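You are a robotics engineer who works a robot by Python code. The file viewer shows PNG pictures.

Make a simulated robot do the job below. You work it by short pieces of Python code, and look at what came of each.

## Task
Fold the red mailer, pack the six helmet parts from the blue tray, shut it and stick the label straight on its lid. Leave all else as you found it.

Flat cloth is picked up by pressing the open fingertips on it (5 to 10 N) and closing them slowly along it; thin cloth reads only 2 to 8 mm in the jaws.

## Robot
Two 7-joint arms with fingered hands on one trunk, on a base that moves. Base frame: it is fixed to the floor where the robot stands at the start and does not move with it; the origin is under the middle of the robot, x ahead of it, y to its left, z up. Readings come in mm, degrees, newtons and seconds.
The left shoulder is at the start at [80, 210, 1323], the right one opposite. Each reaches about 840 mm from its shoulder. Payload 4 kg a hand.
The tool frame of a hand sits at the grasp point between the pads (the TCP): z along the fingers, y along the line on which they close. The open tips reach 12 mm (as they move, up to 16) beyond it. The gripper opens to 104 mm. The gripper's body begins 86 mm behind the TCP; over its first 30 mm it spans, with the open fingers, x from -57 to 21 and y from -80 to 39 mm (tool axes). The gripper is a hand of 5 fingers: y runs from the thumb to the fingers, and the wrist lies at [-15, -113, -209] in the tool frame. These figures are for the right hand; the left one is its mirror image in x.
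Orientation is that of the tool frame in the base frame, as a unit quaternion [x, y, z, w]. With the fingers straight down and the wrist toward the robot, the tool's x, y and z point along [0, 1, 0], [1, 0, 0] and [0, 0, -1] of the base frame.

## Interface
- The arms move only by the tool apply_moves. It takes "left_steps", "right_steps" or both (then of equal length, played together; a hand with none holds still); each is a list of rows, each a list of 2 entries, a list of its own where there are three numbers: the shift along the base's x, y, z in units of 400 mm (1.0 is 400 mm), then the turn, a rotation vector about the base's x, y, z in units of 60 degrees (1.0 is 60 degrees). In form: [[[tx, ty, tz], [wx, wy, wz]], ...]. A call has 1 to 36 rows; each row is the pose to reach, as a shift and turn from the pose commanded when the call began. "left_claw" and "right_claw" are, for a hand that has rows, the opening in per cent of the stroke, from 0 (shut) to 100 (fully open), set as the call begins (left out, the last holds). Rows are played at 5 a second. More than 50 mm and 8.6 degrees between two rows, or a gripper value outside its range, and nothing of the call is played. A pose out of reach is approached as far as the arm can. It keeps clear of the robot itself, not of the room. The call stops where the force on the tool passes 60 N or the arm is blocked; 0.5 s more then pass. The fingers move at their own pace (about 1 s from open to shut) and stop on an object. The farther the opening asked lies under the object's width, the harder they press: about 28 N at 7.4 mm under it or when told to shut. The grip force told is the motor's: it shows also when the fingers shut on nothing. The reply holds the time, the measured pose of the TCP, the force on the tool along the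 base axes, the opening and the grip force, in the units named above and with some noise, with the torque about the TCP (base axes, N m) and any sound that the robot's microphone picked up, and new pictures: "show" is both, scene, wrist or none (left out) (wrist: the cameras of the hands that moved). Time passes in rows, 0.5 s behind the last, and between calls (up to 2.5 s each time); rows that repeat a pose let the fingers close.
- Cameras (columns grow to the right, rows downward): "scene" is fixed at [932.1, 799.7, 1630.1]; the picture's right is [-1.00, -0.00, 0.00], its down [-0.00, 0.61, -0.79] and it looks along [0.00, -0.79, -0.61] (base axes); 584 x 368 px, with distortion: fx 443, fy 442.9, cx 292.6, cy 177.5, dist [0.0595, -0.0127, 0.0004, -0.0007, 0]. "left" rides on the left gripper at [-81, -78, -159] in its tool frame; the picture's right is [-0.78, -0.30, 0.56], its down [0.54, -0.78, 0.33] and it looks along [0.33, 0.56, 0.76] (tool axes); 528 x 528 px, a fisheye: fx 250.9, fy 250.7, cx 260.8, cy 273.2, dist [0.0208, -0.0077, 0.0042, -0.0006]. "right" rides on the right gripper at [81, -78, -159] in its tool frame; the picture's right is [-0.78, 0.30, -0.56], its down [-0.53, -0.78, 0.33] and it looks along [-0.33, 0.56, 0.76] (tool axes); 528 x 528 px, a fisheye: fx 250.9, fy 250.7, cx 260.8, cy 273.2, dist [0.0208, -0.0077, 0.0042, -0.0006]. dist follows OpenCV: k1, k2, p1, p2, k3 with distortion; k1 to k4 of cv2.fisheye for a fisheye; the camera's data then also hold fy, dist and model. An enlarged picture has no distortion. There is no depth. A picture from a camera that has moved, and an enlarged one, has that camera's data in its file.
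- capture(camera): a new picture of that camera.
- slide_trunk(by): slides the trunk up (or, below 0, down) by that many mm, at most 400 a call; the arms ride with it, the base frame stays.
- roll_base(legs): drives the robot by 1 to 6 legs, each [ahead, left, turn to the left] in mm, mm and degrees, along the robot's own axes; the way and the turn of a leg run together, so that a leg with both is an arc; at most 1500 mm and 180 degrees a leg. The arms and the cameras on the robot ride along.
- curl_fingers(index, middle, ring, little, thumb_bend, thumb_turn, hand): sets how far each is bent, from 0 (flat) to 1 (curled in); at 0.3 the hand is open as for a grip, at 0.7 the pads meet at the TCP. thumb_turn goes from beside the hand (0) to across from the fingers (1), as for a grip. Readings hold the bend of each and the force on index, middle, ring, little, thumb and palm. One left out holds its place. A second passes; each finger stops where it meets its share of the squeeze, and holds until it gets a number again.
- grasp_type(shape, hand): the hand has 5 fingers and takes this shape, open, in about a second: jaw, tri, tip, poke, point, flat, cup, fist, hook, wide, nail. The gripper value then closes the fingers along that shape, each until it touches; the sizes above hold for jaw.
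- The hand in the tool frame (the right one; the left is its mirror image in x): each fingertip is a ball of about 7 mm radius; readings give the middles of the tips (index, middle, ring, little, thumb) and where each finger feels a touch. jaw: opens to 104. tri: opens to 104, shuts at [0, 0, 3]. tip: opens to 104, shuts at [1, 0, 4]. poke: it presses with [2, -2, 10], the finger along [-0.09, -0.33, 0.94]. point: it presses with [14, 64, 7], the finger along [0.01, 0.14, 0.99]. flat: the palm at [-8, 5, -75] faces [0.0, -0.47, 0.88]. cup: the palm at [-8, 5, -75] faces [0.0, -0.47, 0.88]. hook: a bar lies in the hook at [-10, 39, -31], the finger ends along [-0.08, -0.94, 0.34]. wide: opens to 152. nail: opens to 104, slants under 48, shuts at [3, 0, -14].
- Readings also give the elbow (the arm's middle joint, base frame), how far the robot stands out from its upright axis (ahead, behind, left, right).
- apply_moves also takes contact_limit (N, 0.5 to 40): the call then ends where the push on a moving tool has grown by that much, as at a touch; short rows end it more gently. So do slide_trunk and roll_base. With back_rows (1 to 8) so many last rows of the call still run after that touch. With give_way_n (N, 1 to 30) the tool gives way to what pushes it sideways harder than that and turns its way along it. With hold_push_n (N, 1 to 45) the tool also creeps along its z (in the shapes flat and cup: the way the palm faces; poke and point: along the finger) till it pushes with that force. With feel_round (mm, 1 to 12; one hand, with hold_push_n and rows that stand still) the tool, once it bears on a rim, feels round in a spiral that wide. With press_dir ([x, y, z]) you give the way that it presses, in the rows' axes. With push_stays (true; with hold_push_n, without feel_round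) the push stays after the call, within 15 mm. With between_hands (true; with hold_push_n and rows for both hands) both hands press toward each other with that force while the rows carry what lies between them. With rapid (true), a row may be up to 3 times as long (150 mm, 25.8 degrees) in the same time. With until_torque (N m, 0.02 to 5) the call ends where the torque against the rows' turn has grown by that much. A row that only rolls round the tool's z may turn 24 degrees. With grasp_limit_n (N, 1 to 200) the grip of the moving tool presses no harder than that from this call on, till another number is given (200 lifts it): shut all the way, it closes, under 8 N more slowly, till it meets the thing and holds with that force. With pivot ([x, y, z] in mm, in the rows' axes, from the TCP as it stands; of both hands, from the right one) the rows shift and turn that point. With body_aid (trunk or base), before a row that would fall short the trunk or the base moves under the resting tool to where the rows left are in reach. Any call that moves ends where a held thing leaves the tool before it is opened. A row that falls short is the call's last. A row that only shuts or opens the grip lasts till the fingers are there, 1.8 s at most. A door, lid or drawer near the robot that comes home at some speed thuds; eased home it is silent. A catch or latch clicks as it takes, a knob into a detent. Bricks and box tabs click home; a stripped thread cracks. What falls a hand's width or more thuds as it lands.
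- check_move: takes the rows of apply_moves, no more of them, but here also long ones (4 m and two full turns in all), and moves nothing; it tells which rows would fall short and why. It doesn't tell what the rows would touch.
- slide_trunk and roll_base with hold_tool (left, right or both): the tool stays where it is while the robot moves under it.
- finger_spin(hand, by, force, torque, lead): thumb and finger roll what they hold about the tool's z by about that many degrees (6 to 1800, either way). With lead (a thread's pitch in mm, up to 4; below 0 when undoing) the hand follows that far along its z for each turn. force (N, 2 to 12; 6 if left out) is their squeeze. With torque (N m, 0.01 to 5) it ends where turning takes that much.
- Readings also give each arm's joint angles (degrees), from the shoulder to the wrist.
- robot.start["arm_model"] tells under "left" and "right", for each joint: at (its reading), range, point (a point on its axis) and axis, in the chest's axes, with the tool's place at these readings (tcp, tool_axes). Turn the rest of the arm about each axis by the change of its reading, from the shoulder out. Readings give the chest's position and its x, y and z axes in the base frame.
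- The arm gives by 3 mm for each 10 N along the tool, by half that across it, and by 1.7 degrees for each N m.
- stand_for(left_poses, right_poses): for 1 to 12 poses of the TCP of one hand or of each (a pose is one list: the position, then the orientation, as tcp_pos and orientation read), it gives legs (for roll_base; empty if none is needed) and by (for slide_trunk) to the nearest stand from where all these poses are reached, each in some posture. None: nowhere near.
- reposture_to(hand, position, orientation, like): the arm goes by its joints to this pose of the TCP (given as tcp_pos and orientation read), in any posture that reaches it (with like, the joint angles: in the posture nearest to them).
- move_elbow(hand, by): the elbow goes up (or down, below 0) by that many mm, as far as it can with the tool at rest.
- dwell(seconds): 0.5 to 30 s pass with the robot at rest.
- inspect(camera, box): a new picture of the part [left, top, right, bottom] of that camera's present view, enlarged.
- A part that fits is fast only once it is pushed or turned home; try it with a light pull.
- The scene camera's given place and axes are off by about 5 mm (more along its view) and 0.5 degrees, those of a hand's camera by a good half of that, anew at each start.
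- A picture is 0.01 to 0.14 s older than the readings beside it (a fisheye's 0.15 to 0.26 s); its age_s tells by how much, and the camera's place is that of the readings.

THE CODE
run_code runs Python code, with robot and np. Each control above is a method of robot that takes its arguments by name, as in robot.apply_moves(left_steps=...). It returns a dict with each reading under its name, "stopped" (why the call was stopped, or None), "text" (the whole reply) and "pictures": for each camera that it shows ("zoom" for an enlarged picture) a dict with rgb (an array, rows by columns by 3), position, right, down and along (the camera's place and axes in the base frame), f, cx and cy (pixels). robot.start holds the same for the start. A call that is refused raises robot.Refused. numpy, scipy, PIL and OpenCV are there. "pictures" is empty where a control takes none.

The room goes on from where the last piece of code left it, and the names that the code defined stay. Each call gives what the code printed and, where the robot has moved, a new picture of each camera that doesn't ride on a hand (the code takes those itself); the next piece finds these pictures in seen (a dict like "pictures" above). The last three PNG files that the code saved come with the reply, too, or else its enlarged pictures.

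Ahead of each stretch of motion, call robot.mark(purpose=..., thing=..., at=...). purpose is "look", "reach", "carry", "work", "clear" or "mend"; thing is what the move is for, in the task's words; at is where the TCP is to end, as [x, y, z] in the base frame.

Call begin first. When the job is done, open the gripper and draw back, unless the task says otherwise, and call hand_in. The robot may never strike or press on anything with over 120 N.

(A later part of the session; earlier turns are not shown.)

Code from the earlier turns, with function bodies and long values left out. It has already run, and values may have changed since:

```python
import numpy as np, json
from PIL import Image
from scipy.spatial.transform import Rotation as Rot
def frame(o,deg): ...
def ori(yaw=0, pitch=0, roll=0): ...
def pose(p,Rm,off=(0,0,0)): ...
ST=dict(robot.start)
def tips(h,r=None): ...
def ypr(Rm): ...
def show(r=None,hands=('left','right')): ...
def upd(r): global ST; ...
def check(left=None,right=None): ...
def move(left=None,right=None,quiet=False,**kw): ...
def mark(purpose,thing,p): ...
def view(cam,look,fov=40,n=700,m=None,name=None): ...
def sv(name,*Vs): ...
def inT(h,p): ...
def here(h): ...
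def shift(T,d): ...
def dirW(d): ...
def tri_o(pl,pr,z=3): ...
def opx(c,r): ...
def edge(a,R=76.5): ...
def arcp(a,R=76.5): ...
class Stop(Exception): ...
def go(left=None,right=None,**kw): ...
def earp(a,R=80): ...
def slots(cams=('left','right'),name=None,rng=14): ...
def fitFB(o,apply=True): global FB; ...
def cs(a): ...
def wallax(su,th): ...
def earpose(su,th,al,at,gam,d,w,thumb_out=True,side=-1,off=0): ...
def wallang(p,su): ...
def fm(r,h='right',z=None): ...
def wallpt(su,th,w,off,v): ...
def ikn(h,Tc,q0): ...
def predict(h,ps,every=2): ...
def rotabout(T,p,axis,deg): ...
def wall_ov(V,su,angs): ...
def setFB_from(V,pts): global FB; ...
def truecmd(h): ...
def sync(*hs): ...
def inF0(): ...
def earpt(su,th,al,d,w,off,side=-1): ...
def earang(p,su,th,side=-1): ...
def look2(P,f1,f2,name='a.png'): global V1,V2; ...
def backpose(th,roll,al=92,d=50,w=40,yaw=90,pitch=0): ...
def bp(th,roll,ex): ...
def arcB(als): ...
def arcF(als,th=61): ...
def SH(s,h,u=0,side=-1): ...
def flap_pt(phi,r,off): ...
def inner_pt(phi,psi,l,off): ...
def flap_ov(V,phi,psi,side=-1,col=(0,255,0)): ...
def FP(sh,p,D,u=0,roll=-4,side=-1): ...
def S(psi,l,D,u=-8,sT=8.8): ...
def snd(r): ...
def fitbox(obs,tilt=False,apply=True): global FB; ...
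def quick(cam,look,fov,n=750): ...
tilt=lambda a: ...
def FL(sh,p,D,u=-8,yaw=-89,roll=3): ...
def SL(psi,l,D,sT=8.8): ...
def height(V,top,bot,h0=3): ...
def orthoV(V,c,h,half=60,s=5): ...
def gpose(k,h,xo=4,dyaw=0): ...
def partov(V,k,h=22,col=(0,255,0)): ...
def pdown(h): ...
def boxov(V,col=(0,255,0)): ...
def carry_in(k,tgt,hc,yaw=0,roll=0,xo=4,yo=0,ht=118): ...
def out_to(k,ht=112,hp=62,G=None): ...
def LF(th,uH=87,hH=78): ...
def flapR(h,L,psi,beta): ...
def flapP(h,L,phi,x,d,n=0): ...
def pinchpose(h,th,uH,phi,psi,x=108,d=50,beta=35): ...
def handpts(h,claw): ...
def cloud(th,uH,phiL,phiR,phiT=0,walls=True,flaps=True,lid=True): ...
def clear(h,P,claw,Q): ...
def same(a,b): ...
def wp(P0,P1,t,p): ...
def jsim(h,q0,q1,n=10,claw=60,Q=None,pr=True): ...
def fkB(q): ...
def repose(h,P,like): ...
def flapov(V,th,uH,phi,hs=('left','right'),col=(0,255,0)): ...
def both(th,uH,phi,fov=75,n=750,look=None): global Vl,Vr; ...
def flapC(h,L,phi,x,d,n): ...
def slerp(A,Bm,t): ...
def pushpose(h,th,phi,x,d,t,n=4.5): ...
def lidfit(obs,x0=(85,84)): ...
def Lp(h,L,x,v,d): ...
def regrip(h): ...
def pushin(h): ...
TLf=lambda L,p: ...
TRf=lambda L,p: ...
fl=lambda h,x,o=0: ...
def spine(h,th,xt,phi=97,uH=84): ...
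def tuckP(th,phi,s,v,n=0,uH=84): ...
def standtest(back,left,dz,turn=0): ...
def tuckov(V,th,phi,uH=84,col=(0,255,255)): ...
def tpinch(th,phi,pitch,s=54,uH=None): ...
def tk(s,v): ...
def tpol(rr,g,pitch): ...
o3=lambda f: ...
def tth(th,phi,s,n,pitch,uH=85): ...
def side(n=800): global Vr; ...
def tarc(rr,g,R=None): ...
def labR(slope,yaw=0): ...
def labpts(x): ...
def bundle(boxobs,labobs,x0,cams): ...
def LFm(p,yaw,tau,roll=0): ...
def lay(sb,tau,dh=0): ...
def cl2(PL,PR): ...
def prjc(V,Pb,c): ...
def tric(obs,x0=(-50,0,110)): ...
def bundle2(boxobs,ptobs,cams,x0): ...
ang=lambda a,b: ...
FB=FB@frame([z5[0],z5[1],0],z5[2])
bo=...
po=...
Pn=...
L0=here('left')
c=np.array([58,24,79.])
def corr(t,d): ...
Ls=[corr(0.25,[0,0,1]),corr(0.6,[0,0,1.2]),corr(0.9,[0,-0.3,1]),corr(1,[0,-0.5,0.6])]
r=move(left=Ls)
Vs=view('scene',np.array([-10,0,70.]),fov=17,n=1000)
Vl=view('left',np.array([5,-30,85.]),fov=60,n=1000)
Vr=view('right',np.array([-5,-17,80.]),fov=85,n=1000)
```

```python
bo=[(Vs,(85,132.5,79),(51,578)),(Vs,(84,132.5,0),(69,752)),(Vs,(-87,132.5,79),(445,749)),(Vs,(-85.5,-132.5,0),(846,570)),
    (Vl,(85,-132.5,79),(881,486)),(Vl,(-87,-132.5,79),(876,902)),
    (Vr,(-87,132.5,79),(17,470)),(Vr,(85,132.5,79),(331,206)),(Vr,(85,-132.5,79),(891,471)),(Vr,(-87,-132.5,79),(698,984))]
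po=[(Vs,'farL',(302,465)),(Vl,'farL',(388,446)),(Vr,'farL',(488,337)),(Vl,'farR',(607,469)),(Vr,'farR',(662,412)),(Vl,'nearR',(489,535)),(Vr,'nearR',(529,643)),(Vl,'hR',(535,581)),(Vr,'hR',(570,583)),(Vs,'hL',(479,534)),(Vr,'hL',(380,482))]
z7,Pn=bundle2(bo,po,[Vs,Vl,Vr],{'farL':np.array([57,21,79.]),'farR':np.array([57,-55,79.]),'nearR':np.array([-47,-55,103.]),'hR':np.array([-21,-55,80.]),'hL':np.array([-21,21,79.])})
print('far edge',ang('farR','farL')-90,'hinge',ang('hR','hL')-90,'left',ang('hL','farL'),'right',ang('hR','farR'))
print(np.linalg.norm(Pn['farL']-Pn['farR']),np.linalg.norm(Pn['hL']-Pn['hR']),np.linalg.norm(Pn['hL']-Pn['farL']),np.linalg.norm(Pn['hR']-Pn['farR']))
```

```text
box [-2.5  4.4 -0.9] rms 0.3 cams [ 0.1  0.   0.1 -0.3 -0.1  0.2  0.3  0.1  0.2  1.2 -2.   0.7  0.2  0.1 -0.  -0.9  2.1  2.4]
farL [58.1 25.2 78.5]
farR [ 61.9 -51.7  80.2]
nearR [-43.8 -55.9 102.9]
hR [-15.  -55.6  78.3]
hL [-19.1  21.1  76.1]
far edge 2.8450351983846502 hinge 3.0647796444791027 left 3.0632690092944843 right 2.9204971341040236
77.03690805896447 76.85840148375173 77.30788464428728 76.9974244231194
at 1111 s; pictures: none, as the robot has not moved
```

```python
FB=FB@frame([z7[0],z7[1],0],z7[2])
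r=robot.inspect(camera='scene',box=[110,150,215,230]); im=r['pictures']['zoom']['rgb']; Image.fromarray(im).resize((1050,800),Image.LANCZOS).save('a.png')
c=robot.capture(camera='right')['pictures']['right']; Image.fromarray(c['rgb']).resize((900,900)).save('b.png')
```

```text
at 1111 s; pictures: a.png, b.png
```

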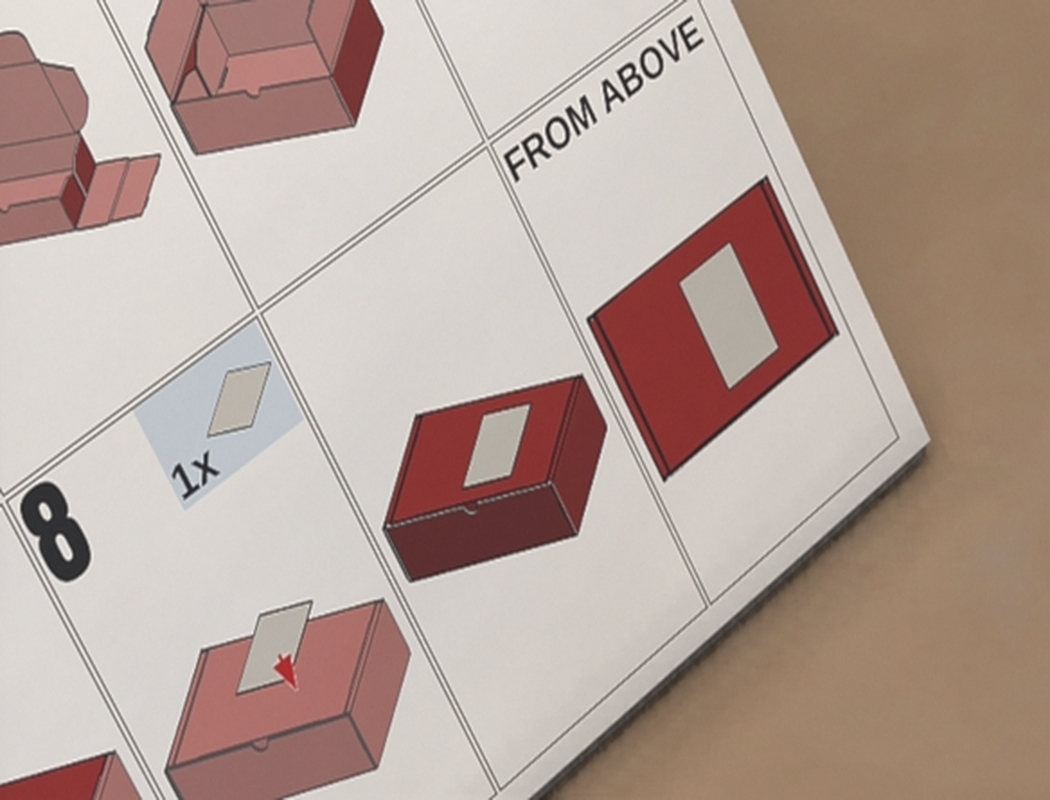

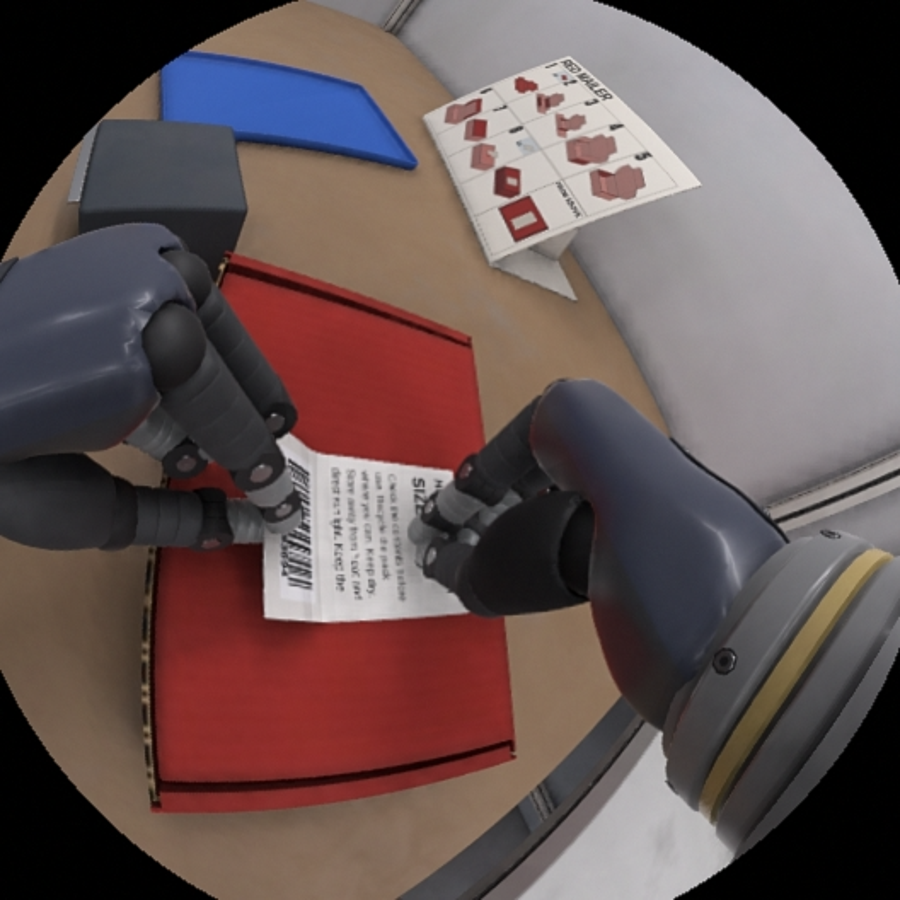

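```python
P=here('right'); print(P[:3,3]); Pp=shift(P,[0,2,-7])
mark('work','label',shift(Pp,[0,0,-4]))
r=move(right=[shift(P,[0,1,-4]),Pp,Pp,Pp,Pp],hold_push_n=10,push_stays=True); snd(r); show(r,['left']); print(tips('right').round(1),r.get('right_touch'))
mark('clear','label',here('left'))
r=upd(robot.curl_fingers(index=0.55,hand='left')); show(r); print(r['left_fingertips'],r.get('left_touch'),r['left_bend']); print(tips('left'))
```

```text
[ 30.8 -19.9 100. ]
t 1112.5 stopped: None []
  right tcp [ 30.3 -18.9  90.2] ypr [65.8  2.2  0.3] F [-0.9 -1.  10.1] gap 0.2 grip 9.9 ff [0.1, 0.0, 0.1, 0.0, 17.4, 0.1] q [22.0, 43.7, -41.7, 67.1, 51.1, -69.2, -37.5]
SOUND: []
t 1112.5 stopped: None []
  left tcp [-42.8 -15.6 104. ] ypr [ 15.8  48.1 -20.5] F [ 0.5 -1.  -0.5] gap 0.5 grip 11.8 ff [12.5, 0.0, 0.0, 0.0, 11.9, 0.0] q [-86.6, 14.3, 45.6, 75.4, -98.3, -43.0, 112.2]
[[ 25.4 -13.7  86.6]
 [ 40.5 -21.6  87.5]
 [ 57.  -27.5  89. ]
 [ 72.1 -32.3 102.1]
 [ 29.2 -22.4  87.6]] [None, None, None, None, [0.8, -3.5, 6.9]]
t 1113.8 stopped: None []
  left tcp [-43.1 -15.4 104.3] ypr [ 15.8  48.1 -20.5] F [-0.2 -0.8  0.2] gap 5.9 grip 0.4 ff [0.1, 0.1, 0.1, 0.0, 0.9, 0.0] q [-86.7, 14.3, 45.6, 75.6, -98.1, -43.1, 112.1]
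  right tcp [ 30.3 -18.8  89.9] ypr [65.8  2.3  0.1] F [-0.7 -1.8  9.3] gap 0.2 grip 10.2 ff [0.1, 0.1, 0.1, 0.0, 17.1, 0.0] q [22.1, 43.6, -41.7, 67.2, 51.1, -69.2, -37.6]
[[-0.2, 11.0, 6.3], [7.8, -1.8, -58.6], [24.8, -4.2, -66.2], [35.6, -5.2, -70.9], [-0.6, -9.4, 2.7]] [None, None, None, None, [-2.2, -3.2, 2.6]] [0.61, 1.0, 1.0, 1.0, 0.68, 1.0]
[[ -31.8  -11.   108.1]
 [ -91.8   -7.8  137. ]
 [-103.4    6.6  134.1]
 [-110.4   16.   132.5]
 [ -46.2  -20.1   96.3]]
at 1114 s; pictures: scene
```

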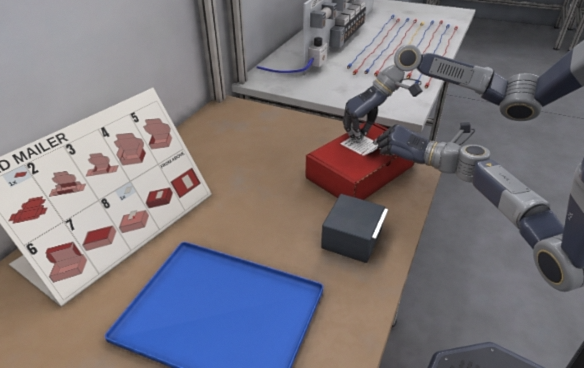

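```python
Vs=view('scene',np.array([-10,0,70.]),fov=17,n=900)
Vl=view('left',np.array([-20,-20,90.]),fov=50,n=900)
Vr=view('right',np.array([-15,-17,80.]),fov=70,n=900)
sv('a.png',Vs); sv('b.png',Vl); sv('c.png',Vr)
```

```text
at 1114 s; pictures: a.png, b.png, c.png
```

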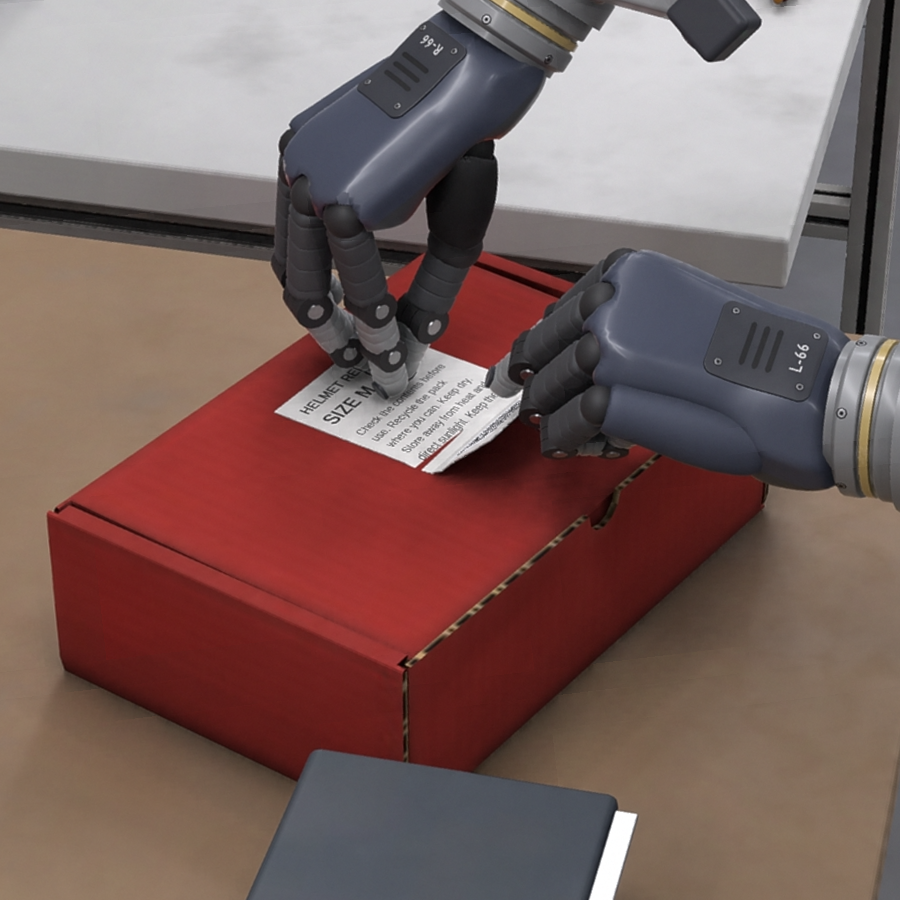

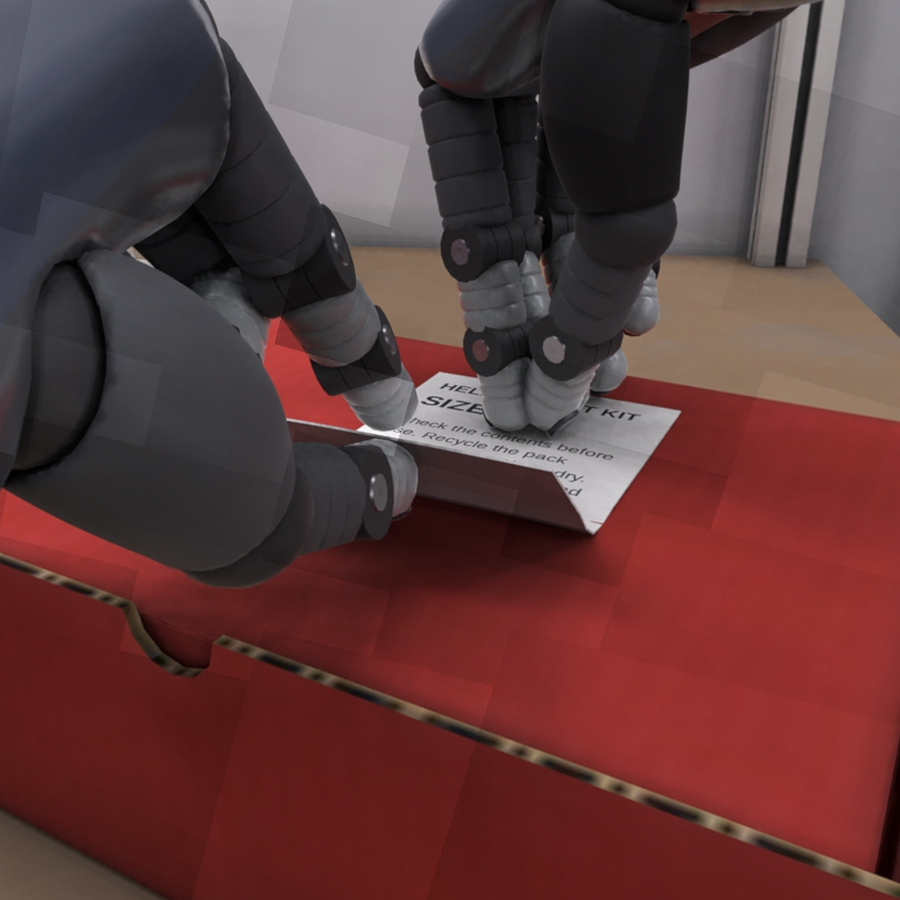

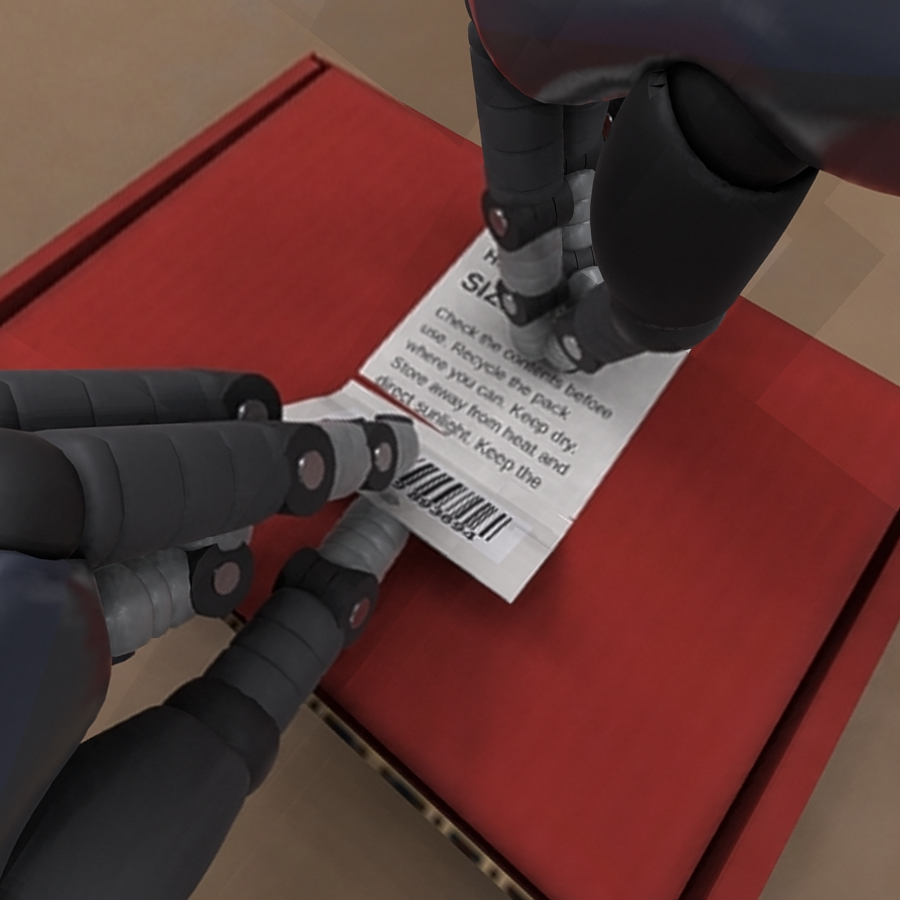

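```python
P=here('left')
ps=[shift(P,[-4*i,0,1.1*i]) for i in range(1,7)]
mark('clear','label',ps[-1])
r=move(left=ps,contact_limit=3); snd(r); show(r,['right']); print(r.get('left_touch'))
```

```text
t 1114.7 stopped: stopped in row 2 (left hand): the force on the tool changed by as much as was asked; the commanded pose now lies on the row's line, as far along as the tool got []
  left tcp [-43.5 -16.  104.2] ypr [ 15.8  48.1 -20.5] F [ 0.1 -0.5 -0.9] gap 13.7 grip 0.8 ff [0.0, 0.0, 0.1, 0.0, 0.7, 0.0] q [-87.0, 13.9, 45.4, 75.8, -97.8, -43.5, 112.0]
SOUND: []
t 1114.7 stopped: stopped in row 2 (left hand): the force on the tool changed by as much as was asked; the commanded pose now lies on the row's line, as far along as the tool got []
  right tcp [ 30.2 -18.5  89.8] ypr [65.8  2.3  0.3] F [-1.1 -1.5  7.9] gap 0.2 grip 10.1 ff [0.0, 0.1, 0.0, 0.1, 0.0, 0.0] q [22.1, 43.6, -41.7, 67.2, 51.1, -69.2, -37.5]
[None, None, None, None, [-3.1, -2.8, 2.9]]
at 1115 s; pictures: scene
```

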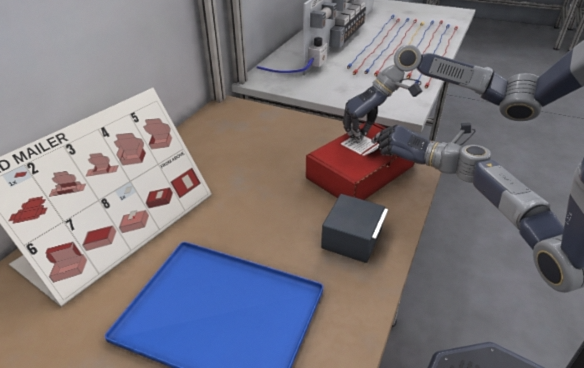

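```python
Vs=view('scene',np.array([-10,0,70.]),fov=17,n=900)
Vl=view('left',np.array([-20,-20,90.]),fov=50,n=900)
Vr=view('right',np.array([-15,-17,80.]),fov=70,n=900)
sv('a.png',Vs); sv('b.png',Vl); sv('c.png',Vr)
```

```text
at 1115 s; pictures: a.png, b.png, c.png
```

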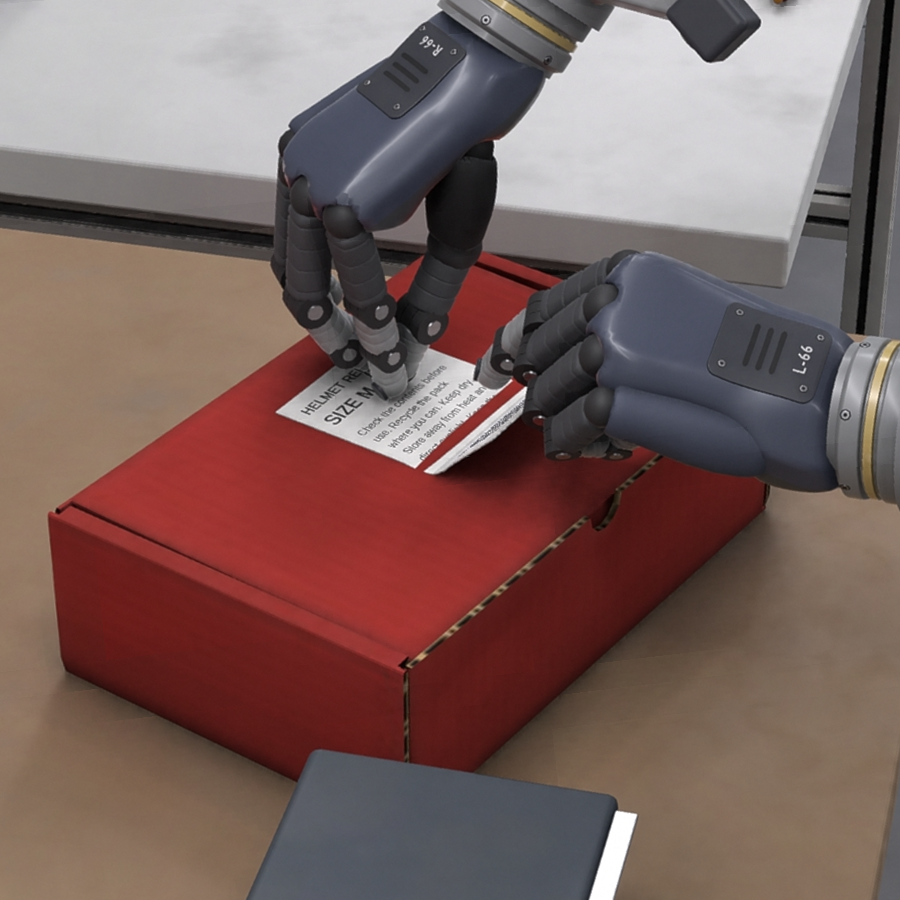

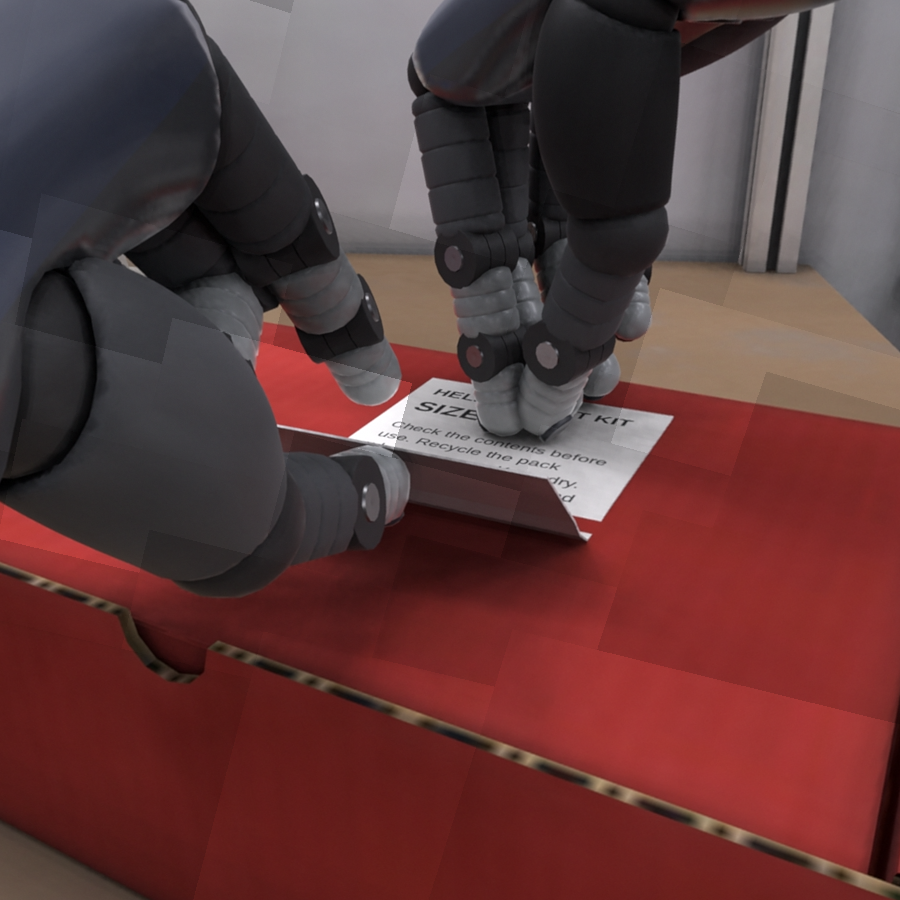

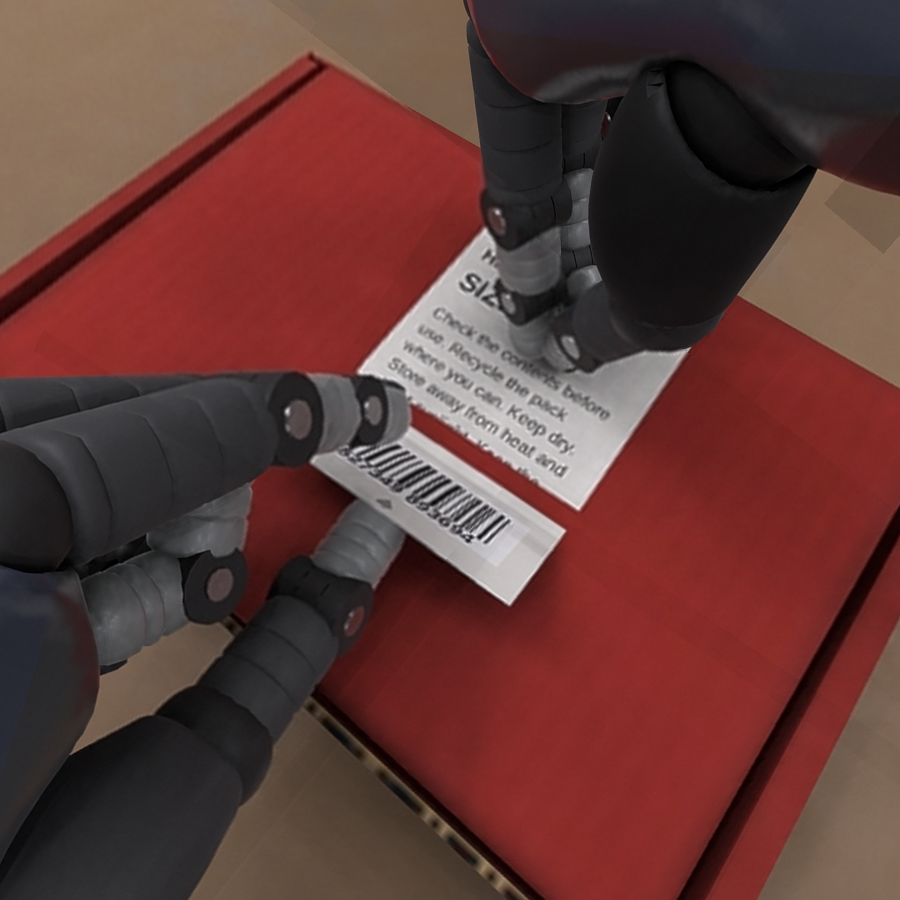

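```python
P=here('left'); print(P[:3,3])
ps=[shift(P,[-d,0,0]) for d in (1,2,3,4,5,6.5,8,10,12)]+[shift(P,[-15,0,1]),shift(P,[-19,0,2.5]),shift(P,[-24,0,5])]
mark('clear','label',ps[-1])
r=move(left=ps,contact_limit=5); snd(r); show(r,['right']); print(r.get('left_touch'),r['left_fingertips'][4],r['left_wrist_torque'])
```

```text
[-43.5 -14.9 104.7]
t 1117.0 stopped: stopped in row 9 (left hand): the force on the tool changed by as much as was asked; the commanded pose now lies on the row's line, as far along as the tool got []
  left tcp [-51.8 -15.7 106.5] ypr [ 15.7  48.1 -20.7] F [-0.4 -0.   0.1] gap 21.2 grip 0.1 ff [0.0, 0.0, 0.0, 0.0, 0.0, 0.0] q [-88.0, 12.8, 45.0, 77.0, -96.5, -44.6, 111.6]
SOUND: []
t 1117.0 stopped: stopped in row 9 (left hand): the force on the tool changed by as much as was asked; the commanded pose now lies on the row's line, as far along as the tool got []
  right tcp [ 30.1 -18.3  89.7] ypr [66.   2.5  0.1] F [-0.5 -1.6 10. ] gap 0.2 grip 10.0 ff [0.0, 0.0, 0.0, 0.0, 0.0, 0.0] q [22.0, 43.5, -41.6, 67.2, 51.1, -69.1, -37.6]
None [0.2, -9.5, 1.9] [0.02, 0.0, -0.01]
at 1117 s; pictures: scene
```

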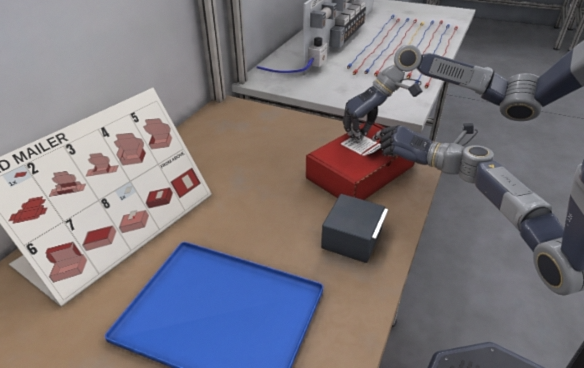

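```python
Vs=view('scene',np.array([-10,0,70.]),fov=17,n=900)
Vl=view('left',np.array([-20,-20,90.]),fov=50,n=900)
Vr=view('right',np.array([-15,-17,80.]),fov=70,n=900)
sv('a.png',Vs); sv('b.png',Vl); sv('c.png',Vr)
```

```text
at 1117 s; pictures: a.png, b.png, c.png
```

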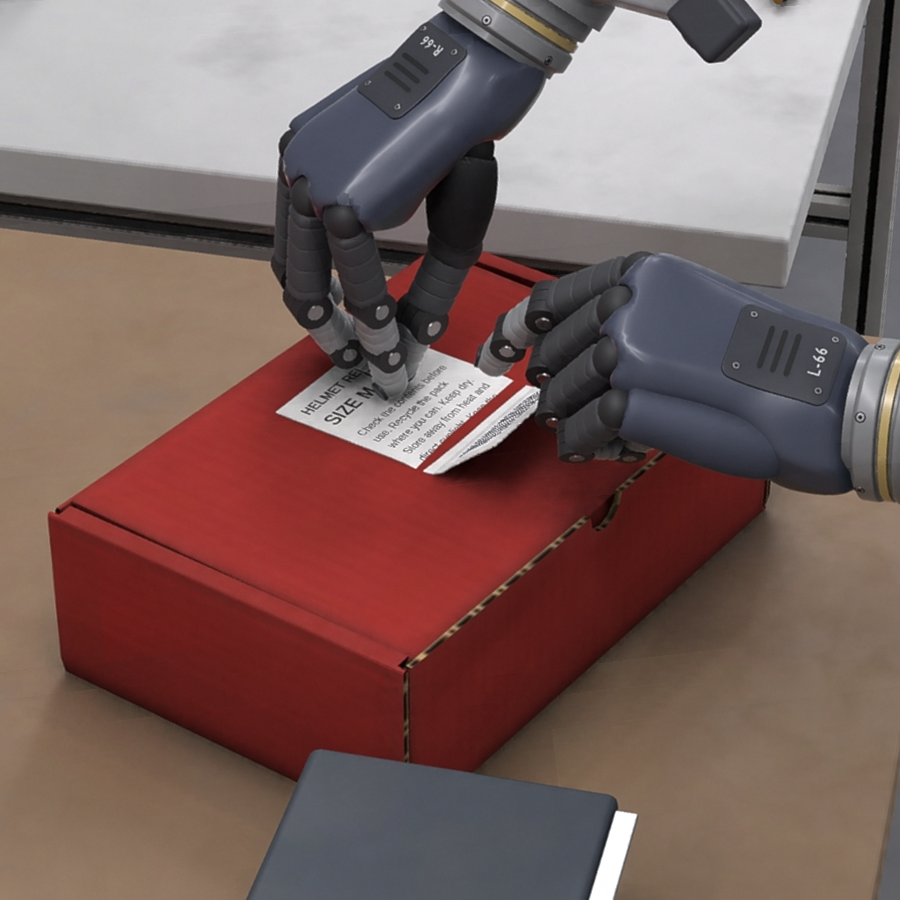

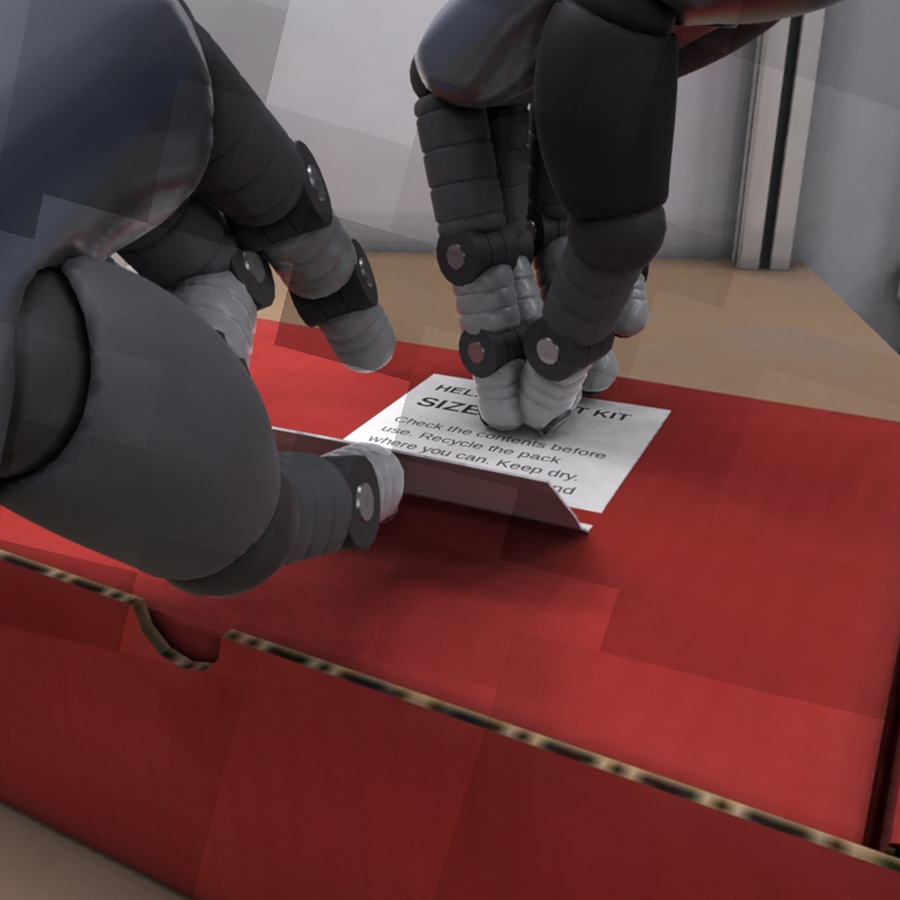

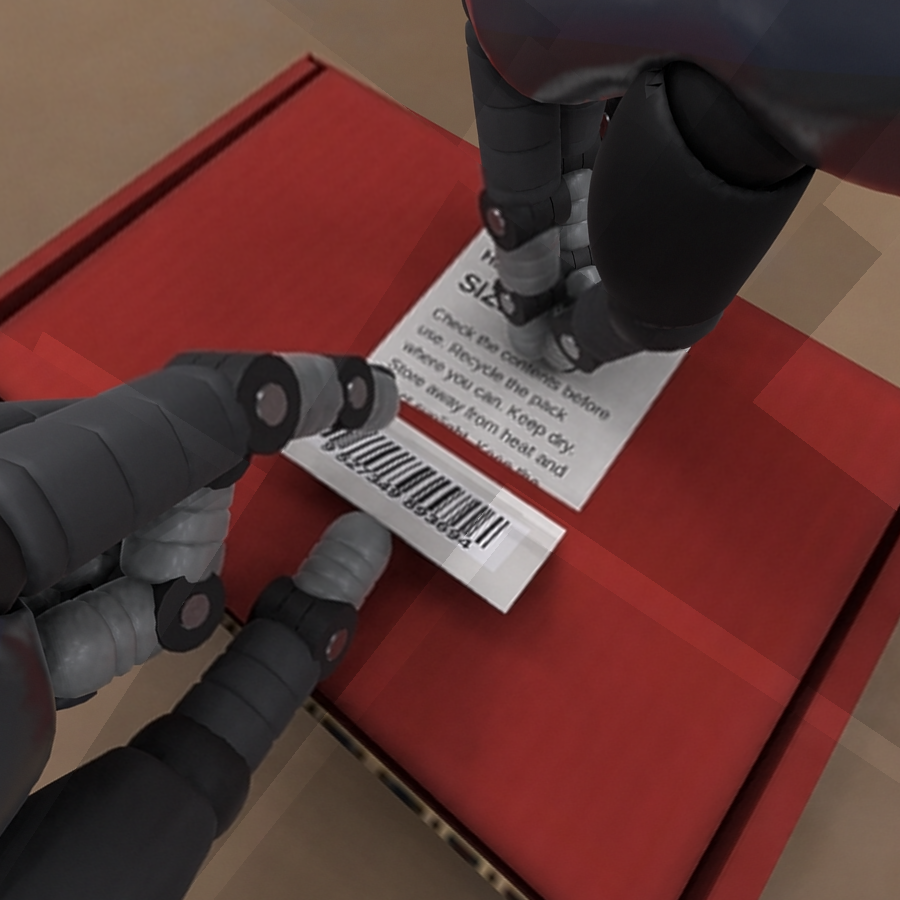

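```python
sync('left','right')
L0=here('left'); R0=here('right'); print(L0[:3,3],R0[:3,3])
L1=pose([-150,25,165],ori(10,42,-8))
Ls=[wp(L0,L1,0.03,L0[:3,3]+[-12,0,4]),wp(L0,L1,0.15,L0[:3,3]+[-34,5,15]),wp(L0,L1,0.4,L0[:3,3]+[-58,16,30]),wp(L0,L1,0.7,L0[:3,3]+[-80,29,46]),wp(L0,L1,0.92,L1[:3,3]+[5,-3,-3]),L1,L1,L1]
RR2=ori(65,2,0)
Rs=[pose(p,RR2) for p in ([30,-18.5,94],[24,-18.5,101],[8,-19,106],[-12,-19,108],[-28,-19,106],[-35,-19,101],[-37,-19,96],[-37,-19,93])]
for a,b in zip(Ls,Rs): print(a[:3,3],b[:3,3],cl2(a,b))
rc=check(left=Ls,right=Rs)
if 'every row is in reach' in rc['text']:
    mark('work','label',shift(Rs[-1],[0,0,-4]))
    go(left=Ls,right=Rs)
    Pp=shift(Rs[-1],[0,0,-2])
    r=move(right=[Pp]*9,hold_push_n=10,push_stays=True); snd(r); print(tips('right'),r.get('right_touch'))
```

```text
[-50.  -14.9 104.4] [ 29.3 -18.6  84.4]
[-62.  -14.9 108.4] [ 30.  -18.5  94. ] 46.0
[-84.   -9.9 119.4] [ 24.  -18.5 101. ] 51.0
[-108.     1.1  134.4] [  8. -19. 106.] 52.0
[-130.    14.1  150.4] [-12. -19. 108.] 51.0
[-145.   22.  162.] [-28. -19. 106.] 49.0
[-150.   25.  165.] [-35. -19. 101.] 48.0
[-150.   25.  165.] [-37. -19.  96.] 46.0
[-150.   25.  165.] [-37. -19.  93.] 46.0
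every row is in reach
left fingertips at the last pose, as now bent (base frame): [[680.0, -91.0, 1057.0], [636.0, -41.0, 1084.0], [642.0, -23.0, 1086.0], [645.0, -12.0, 1087.0], [656.0, -74.0, 1036.0]]
right fingertips at the last pose, as now bent (base frame): [[708.0, -182.0, 968.0], [711.0, -199.0, 969.0], [718.0, -214.0, 971.0], [724.0, -228.0, 984.0], [703.0, -191.0, 969.0]]
t 1119.0 stopped: None []
  left tcp [-148.6   26.9  165.8] ypr [10.1 42.3 -7.8] F [-0.2  0.8  0.2] gap 21.2 grip 0.1 ff [0.1, 0.0, 0.1, 0.1, 0.0, 0.1] q [-88.5, -9.7, 29.5, 111.8, -64.3, -60.1, 75.7]
  right tcp [-38.3 -17.8  91.7] ypr [64.3  2.4  0.2] F [ 0.1  0.2 -0.6] gap 0.2 grip 9.9 ff [0.0, 0.0, 0.1, 0.0, 0.0, 0.1] q [27.3, 32.1, -44.6, 85.8, 42.8, -74.1, -30.0]
t 1120.9 stopped: None []
  right tcp [-38.8 -16.1  88.3] ypr [64.3  2.5  0.1] F [-1.1 -1.   8.8] gap 0.2 grip 10.0 ff [0.0, 0.0, 0.1, 0.1, 0.1, 0.1] q [27.1, 31.8, -44.6, 85.1, 42.6, -73.2, -30.4]
SOUND: []
[[-43.4 -10.8  84.7]
 [-28.5 -19.1  85.7]
 [-12.2 -25.3  87.2]
 [  2.7 -30.6 100.3]
 [-39.9 -19.5  85.6]] None
at 1121 s; pictures: scene
```

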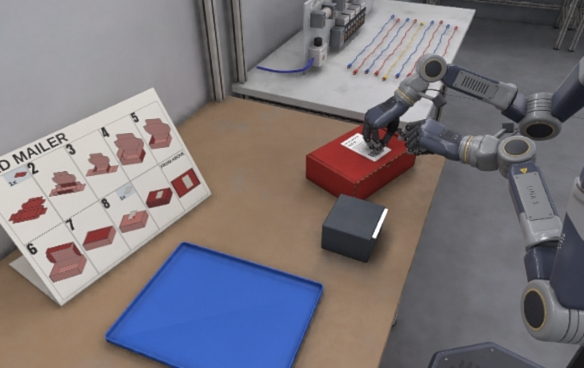

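```python
Vs=view('scene',np.array([-10,0,70.]),fov=17,n=900)
Vl=view('left',np.array([0,-17,80.]),fov=40,n=900)
Vr=view('right',np.array([-15,-17,80.]),fov=70,n=900)
sv('a.png',Vs); sv('b.png',Vl); sv('c.png',Vr); show(ST)
```

```text
t 1120.9 stopped: None []
  left tcp [-149.1   26.4  165.9] ypr [10.1 42.3 -7.8] F [-0.1  0.1  0.8] gap 21.2 grip 0.0 ff [0.0, 0.1, 0.0, 0.0, 0.0, 0.0] q [-88.5, -9.7, 29.6, 111.7, -64.3, -59.9, 75.7]
  right tcp [-38.8 -16.1  88.3] ypr [64.3  2.5  0.1] F [-1.1 -1.   8.8] gap 0.2 grip 10.0 ff [0.0, 0.0, 0.1, 0.1, 0.1, 0.1] q [27.1, 31.8, -44.6, 85.1, 42.6, -73.2, -30.4]
at 1121 s; pictures: a.png, b.png, c.png
```

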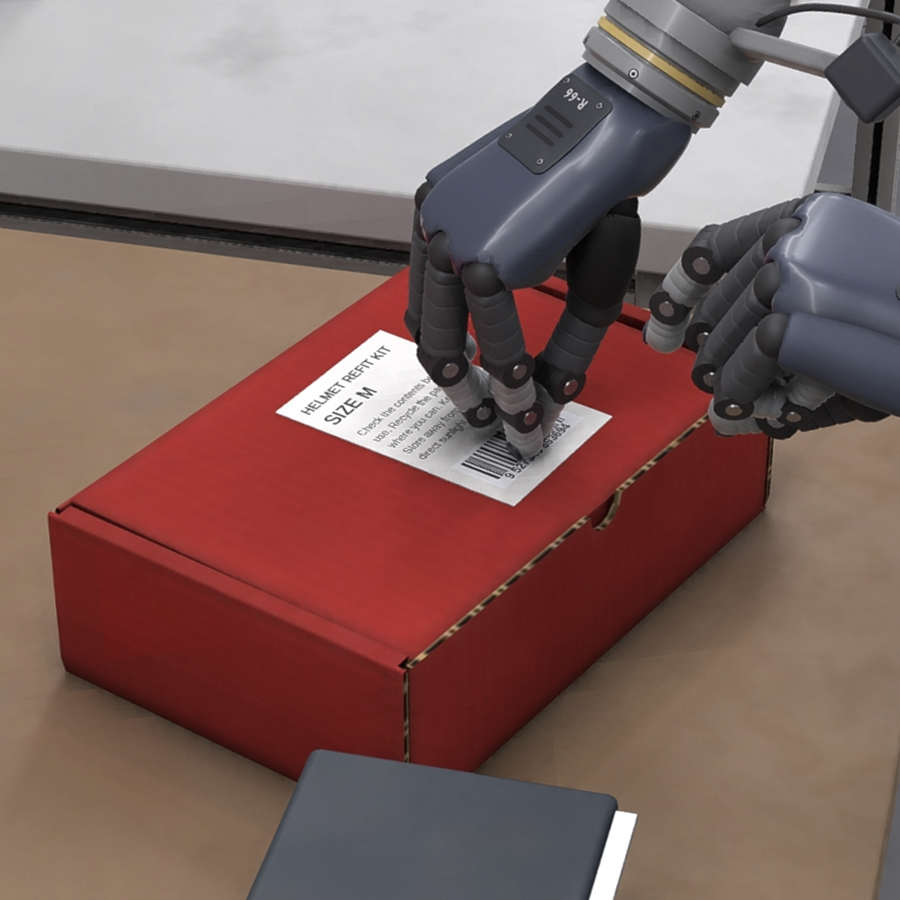

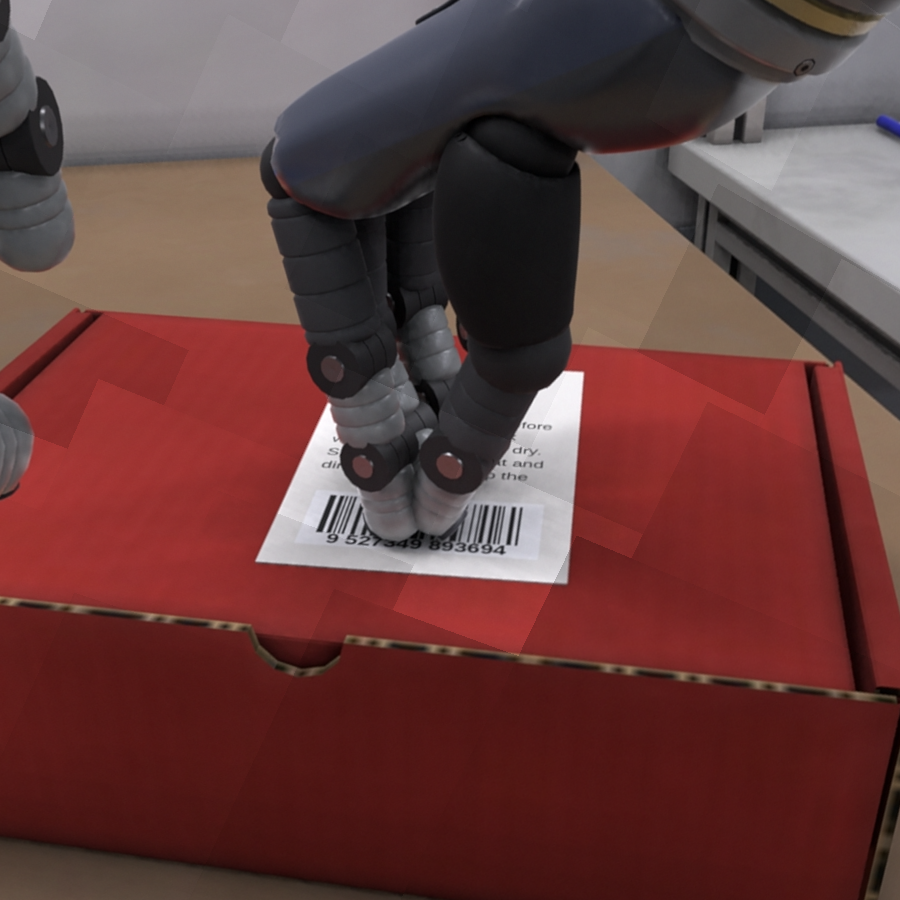

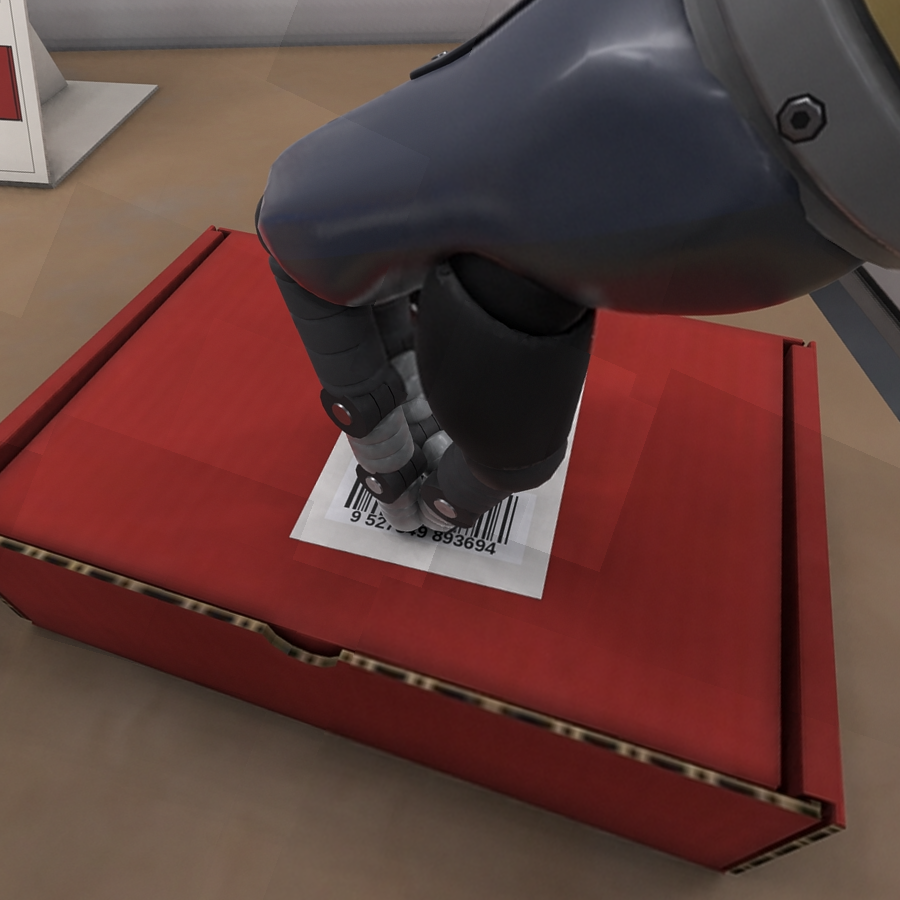

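```python
V1=view('scene',np.array([2,-16,78.]),fov=7.5,n=1000)
V2=view('left',np.array([0,-17,78.]),fov=26,n=1000)
sv('a.png',V1); sv('b.png',V2)
```

```text
at 1121 s; pictures: a.png, b.png
```

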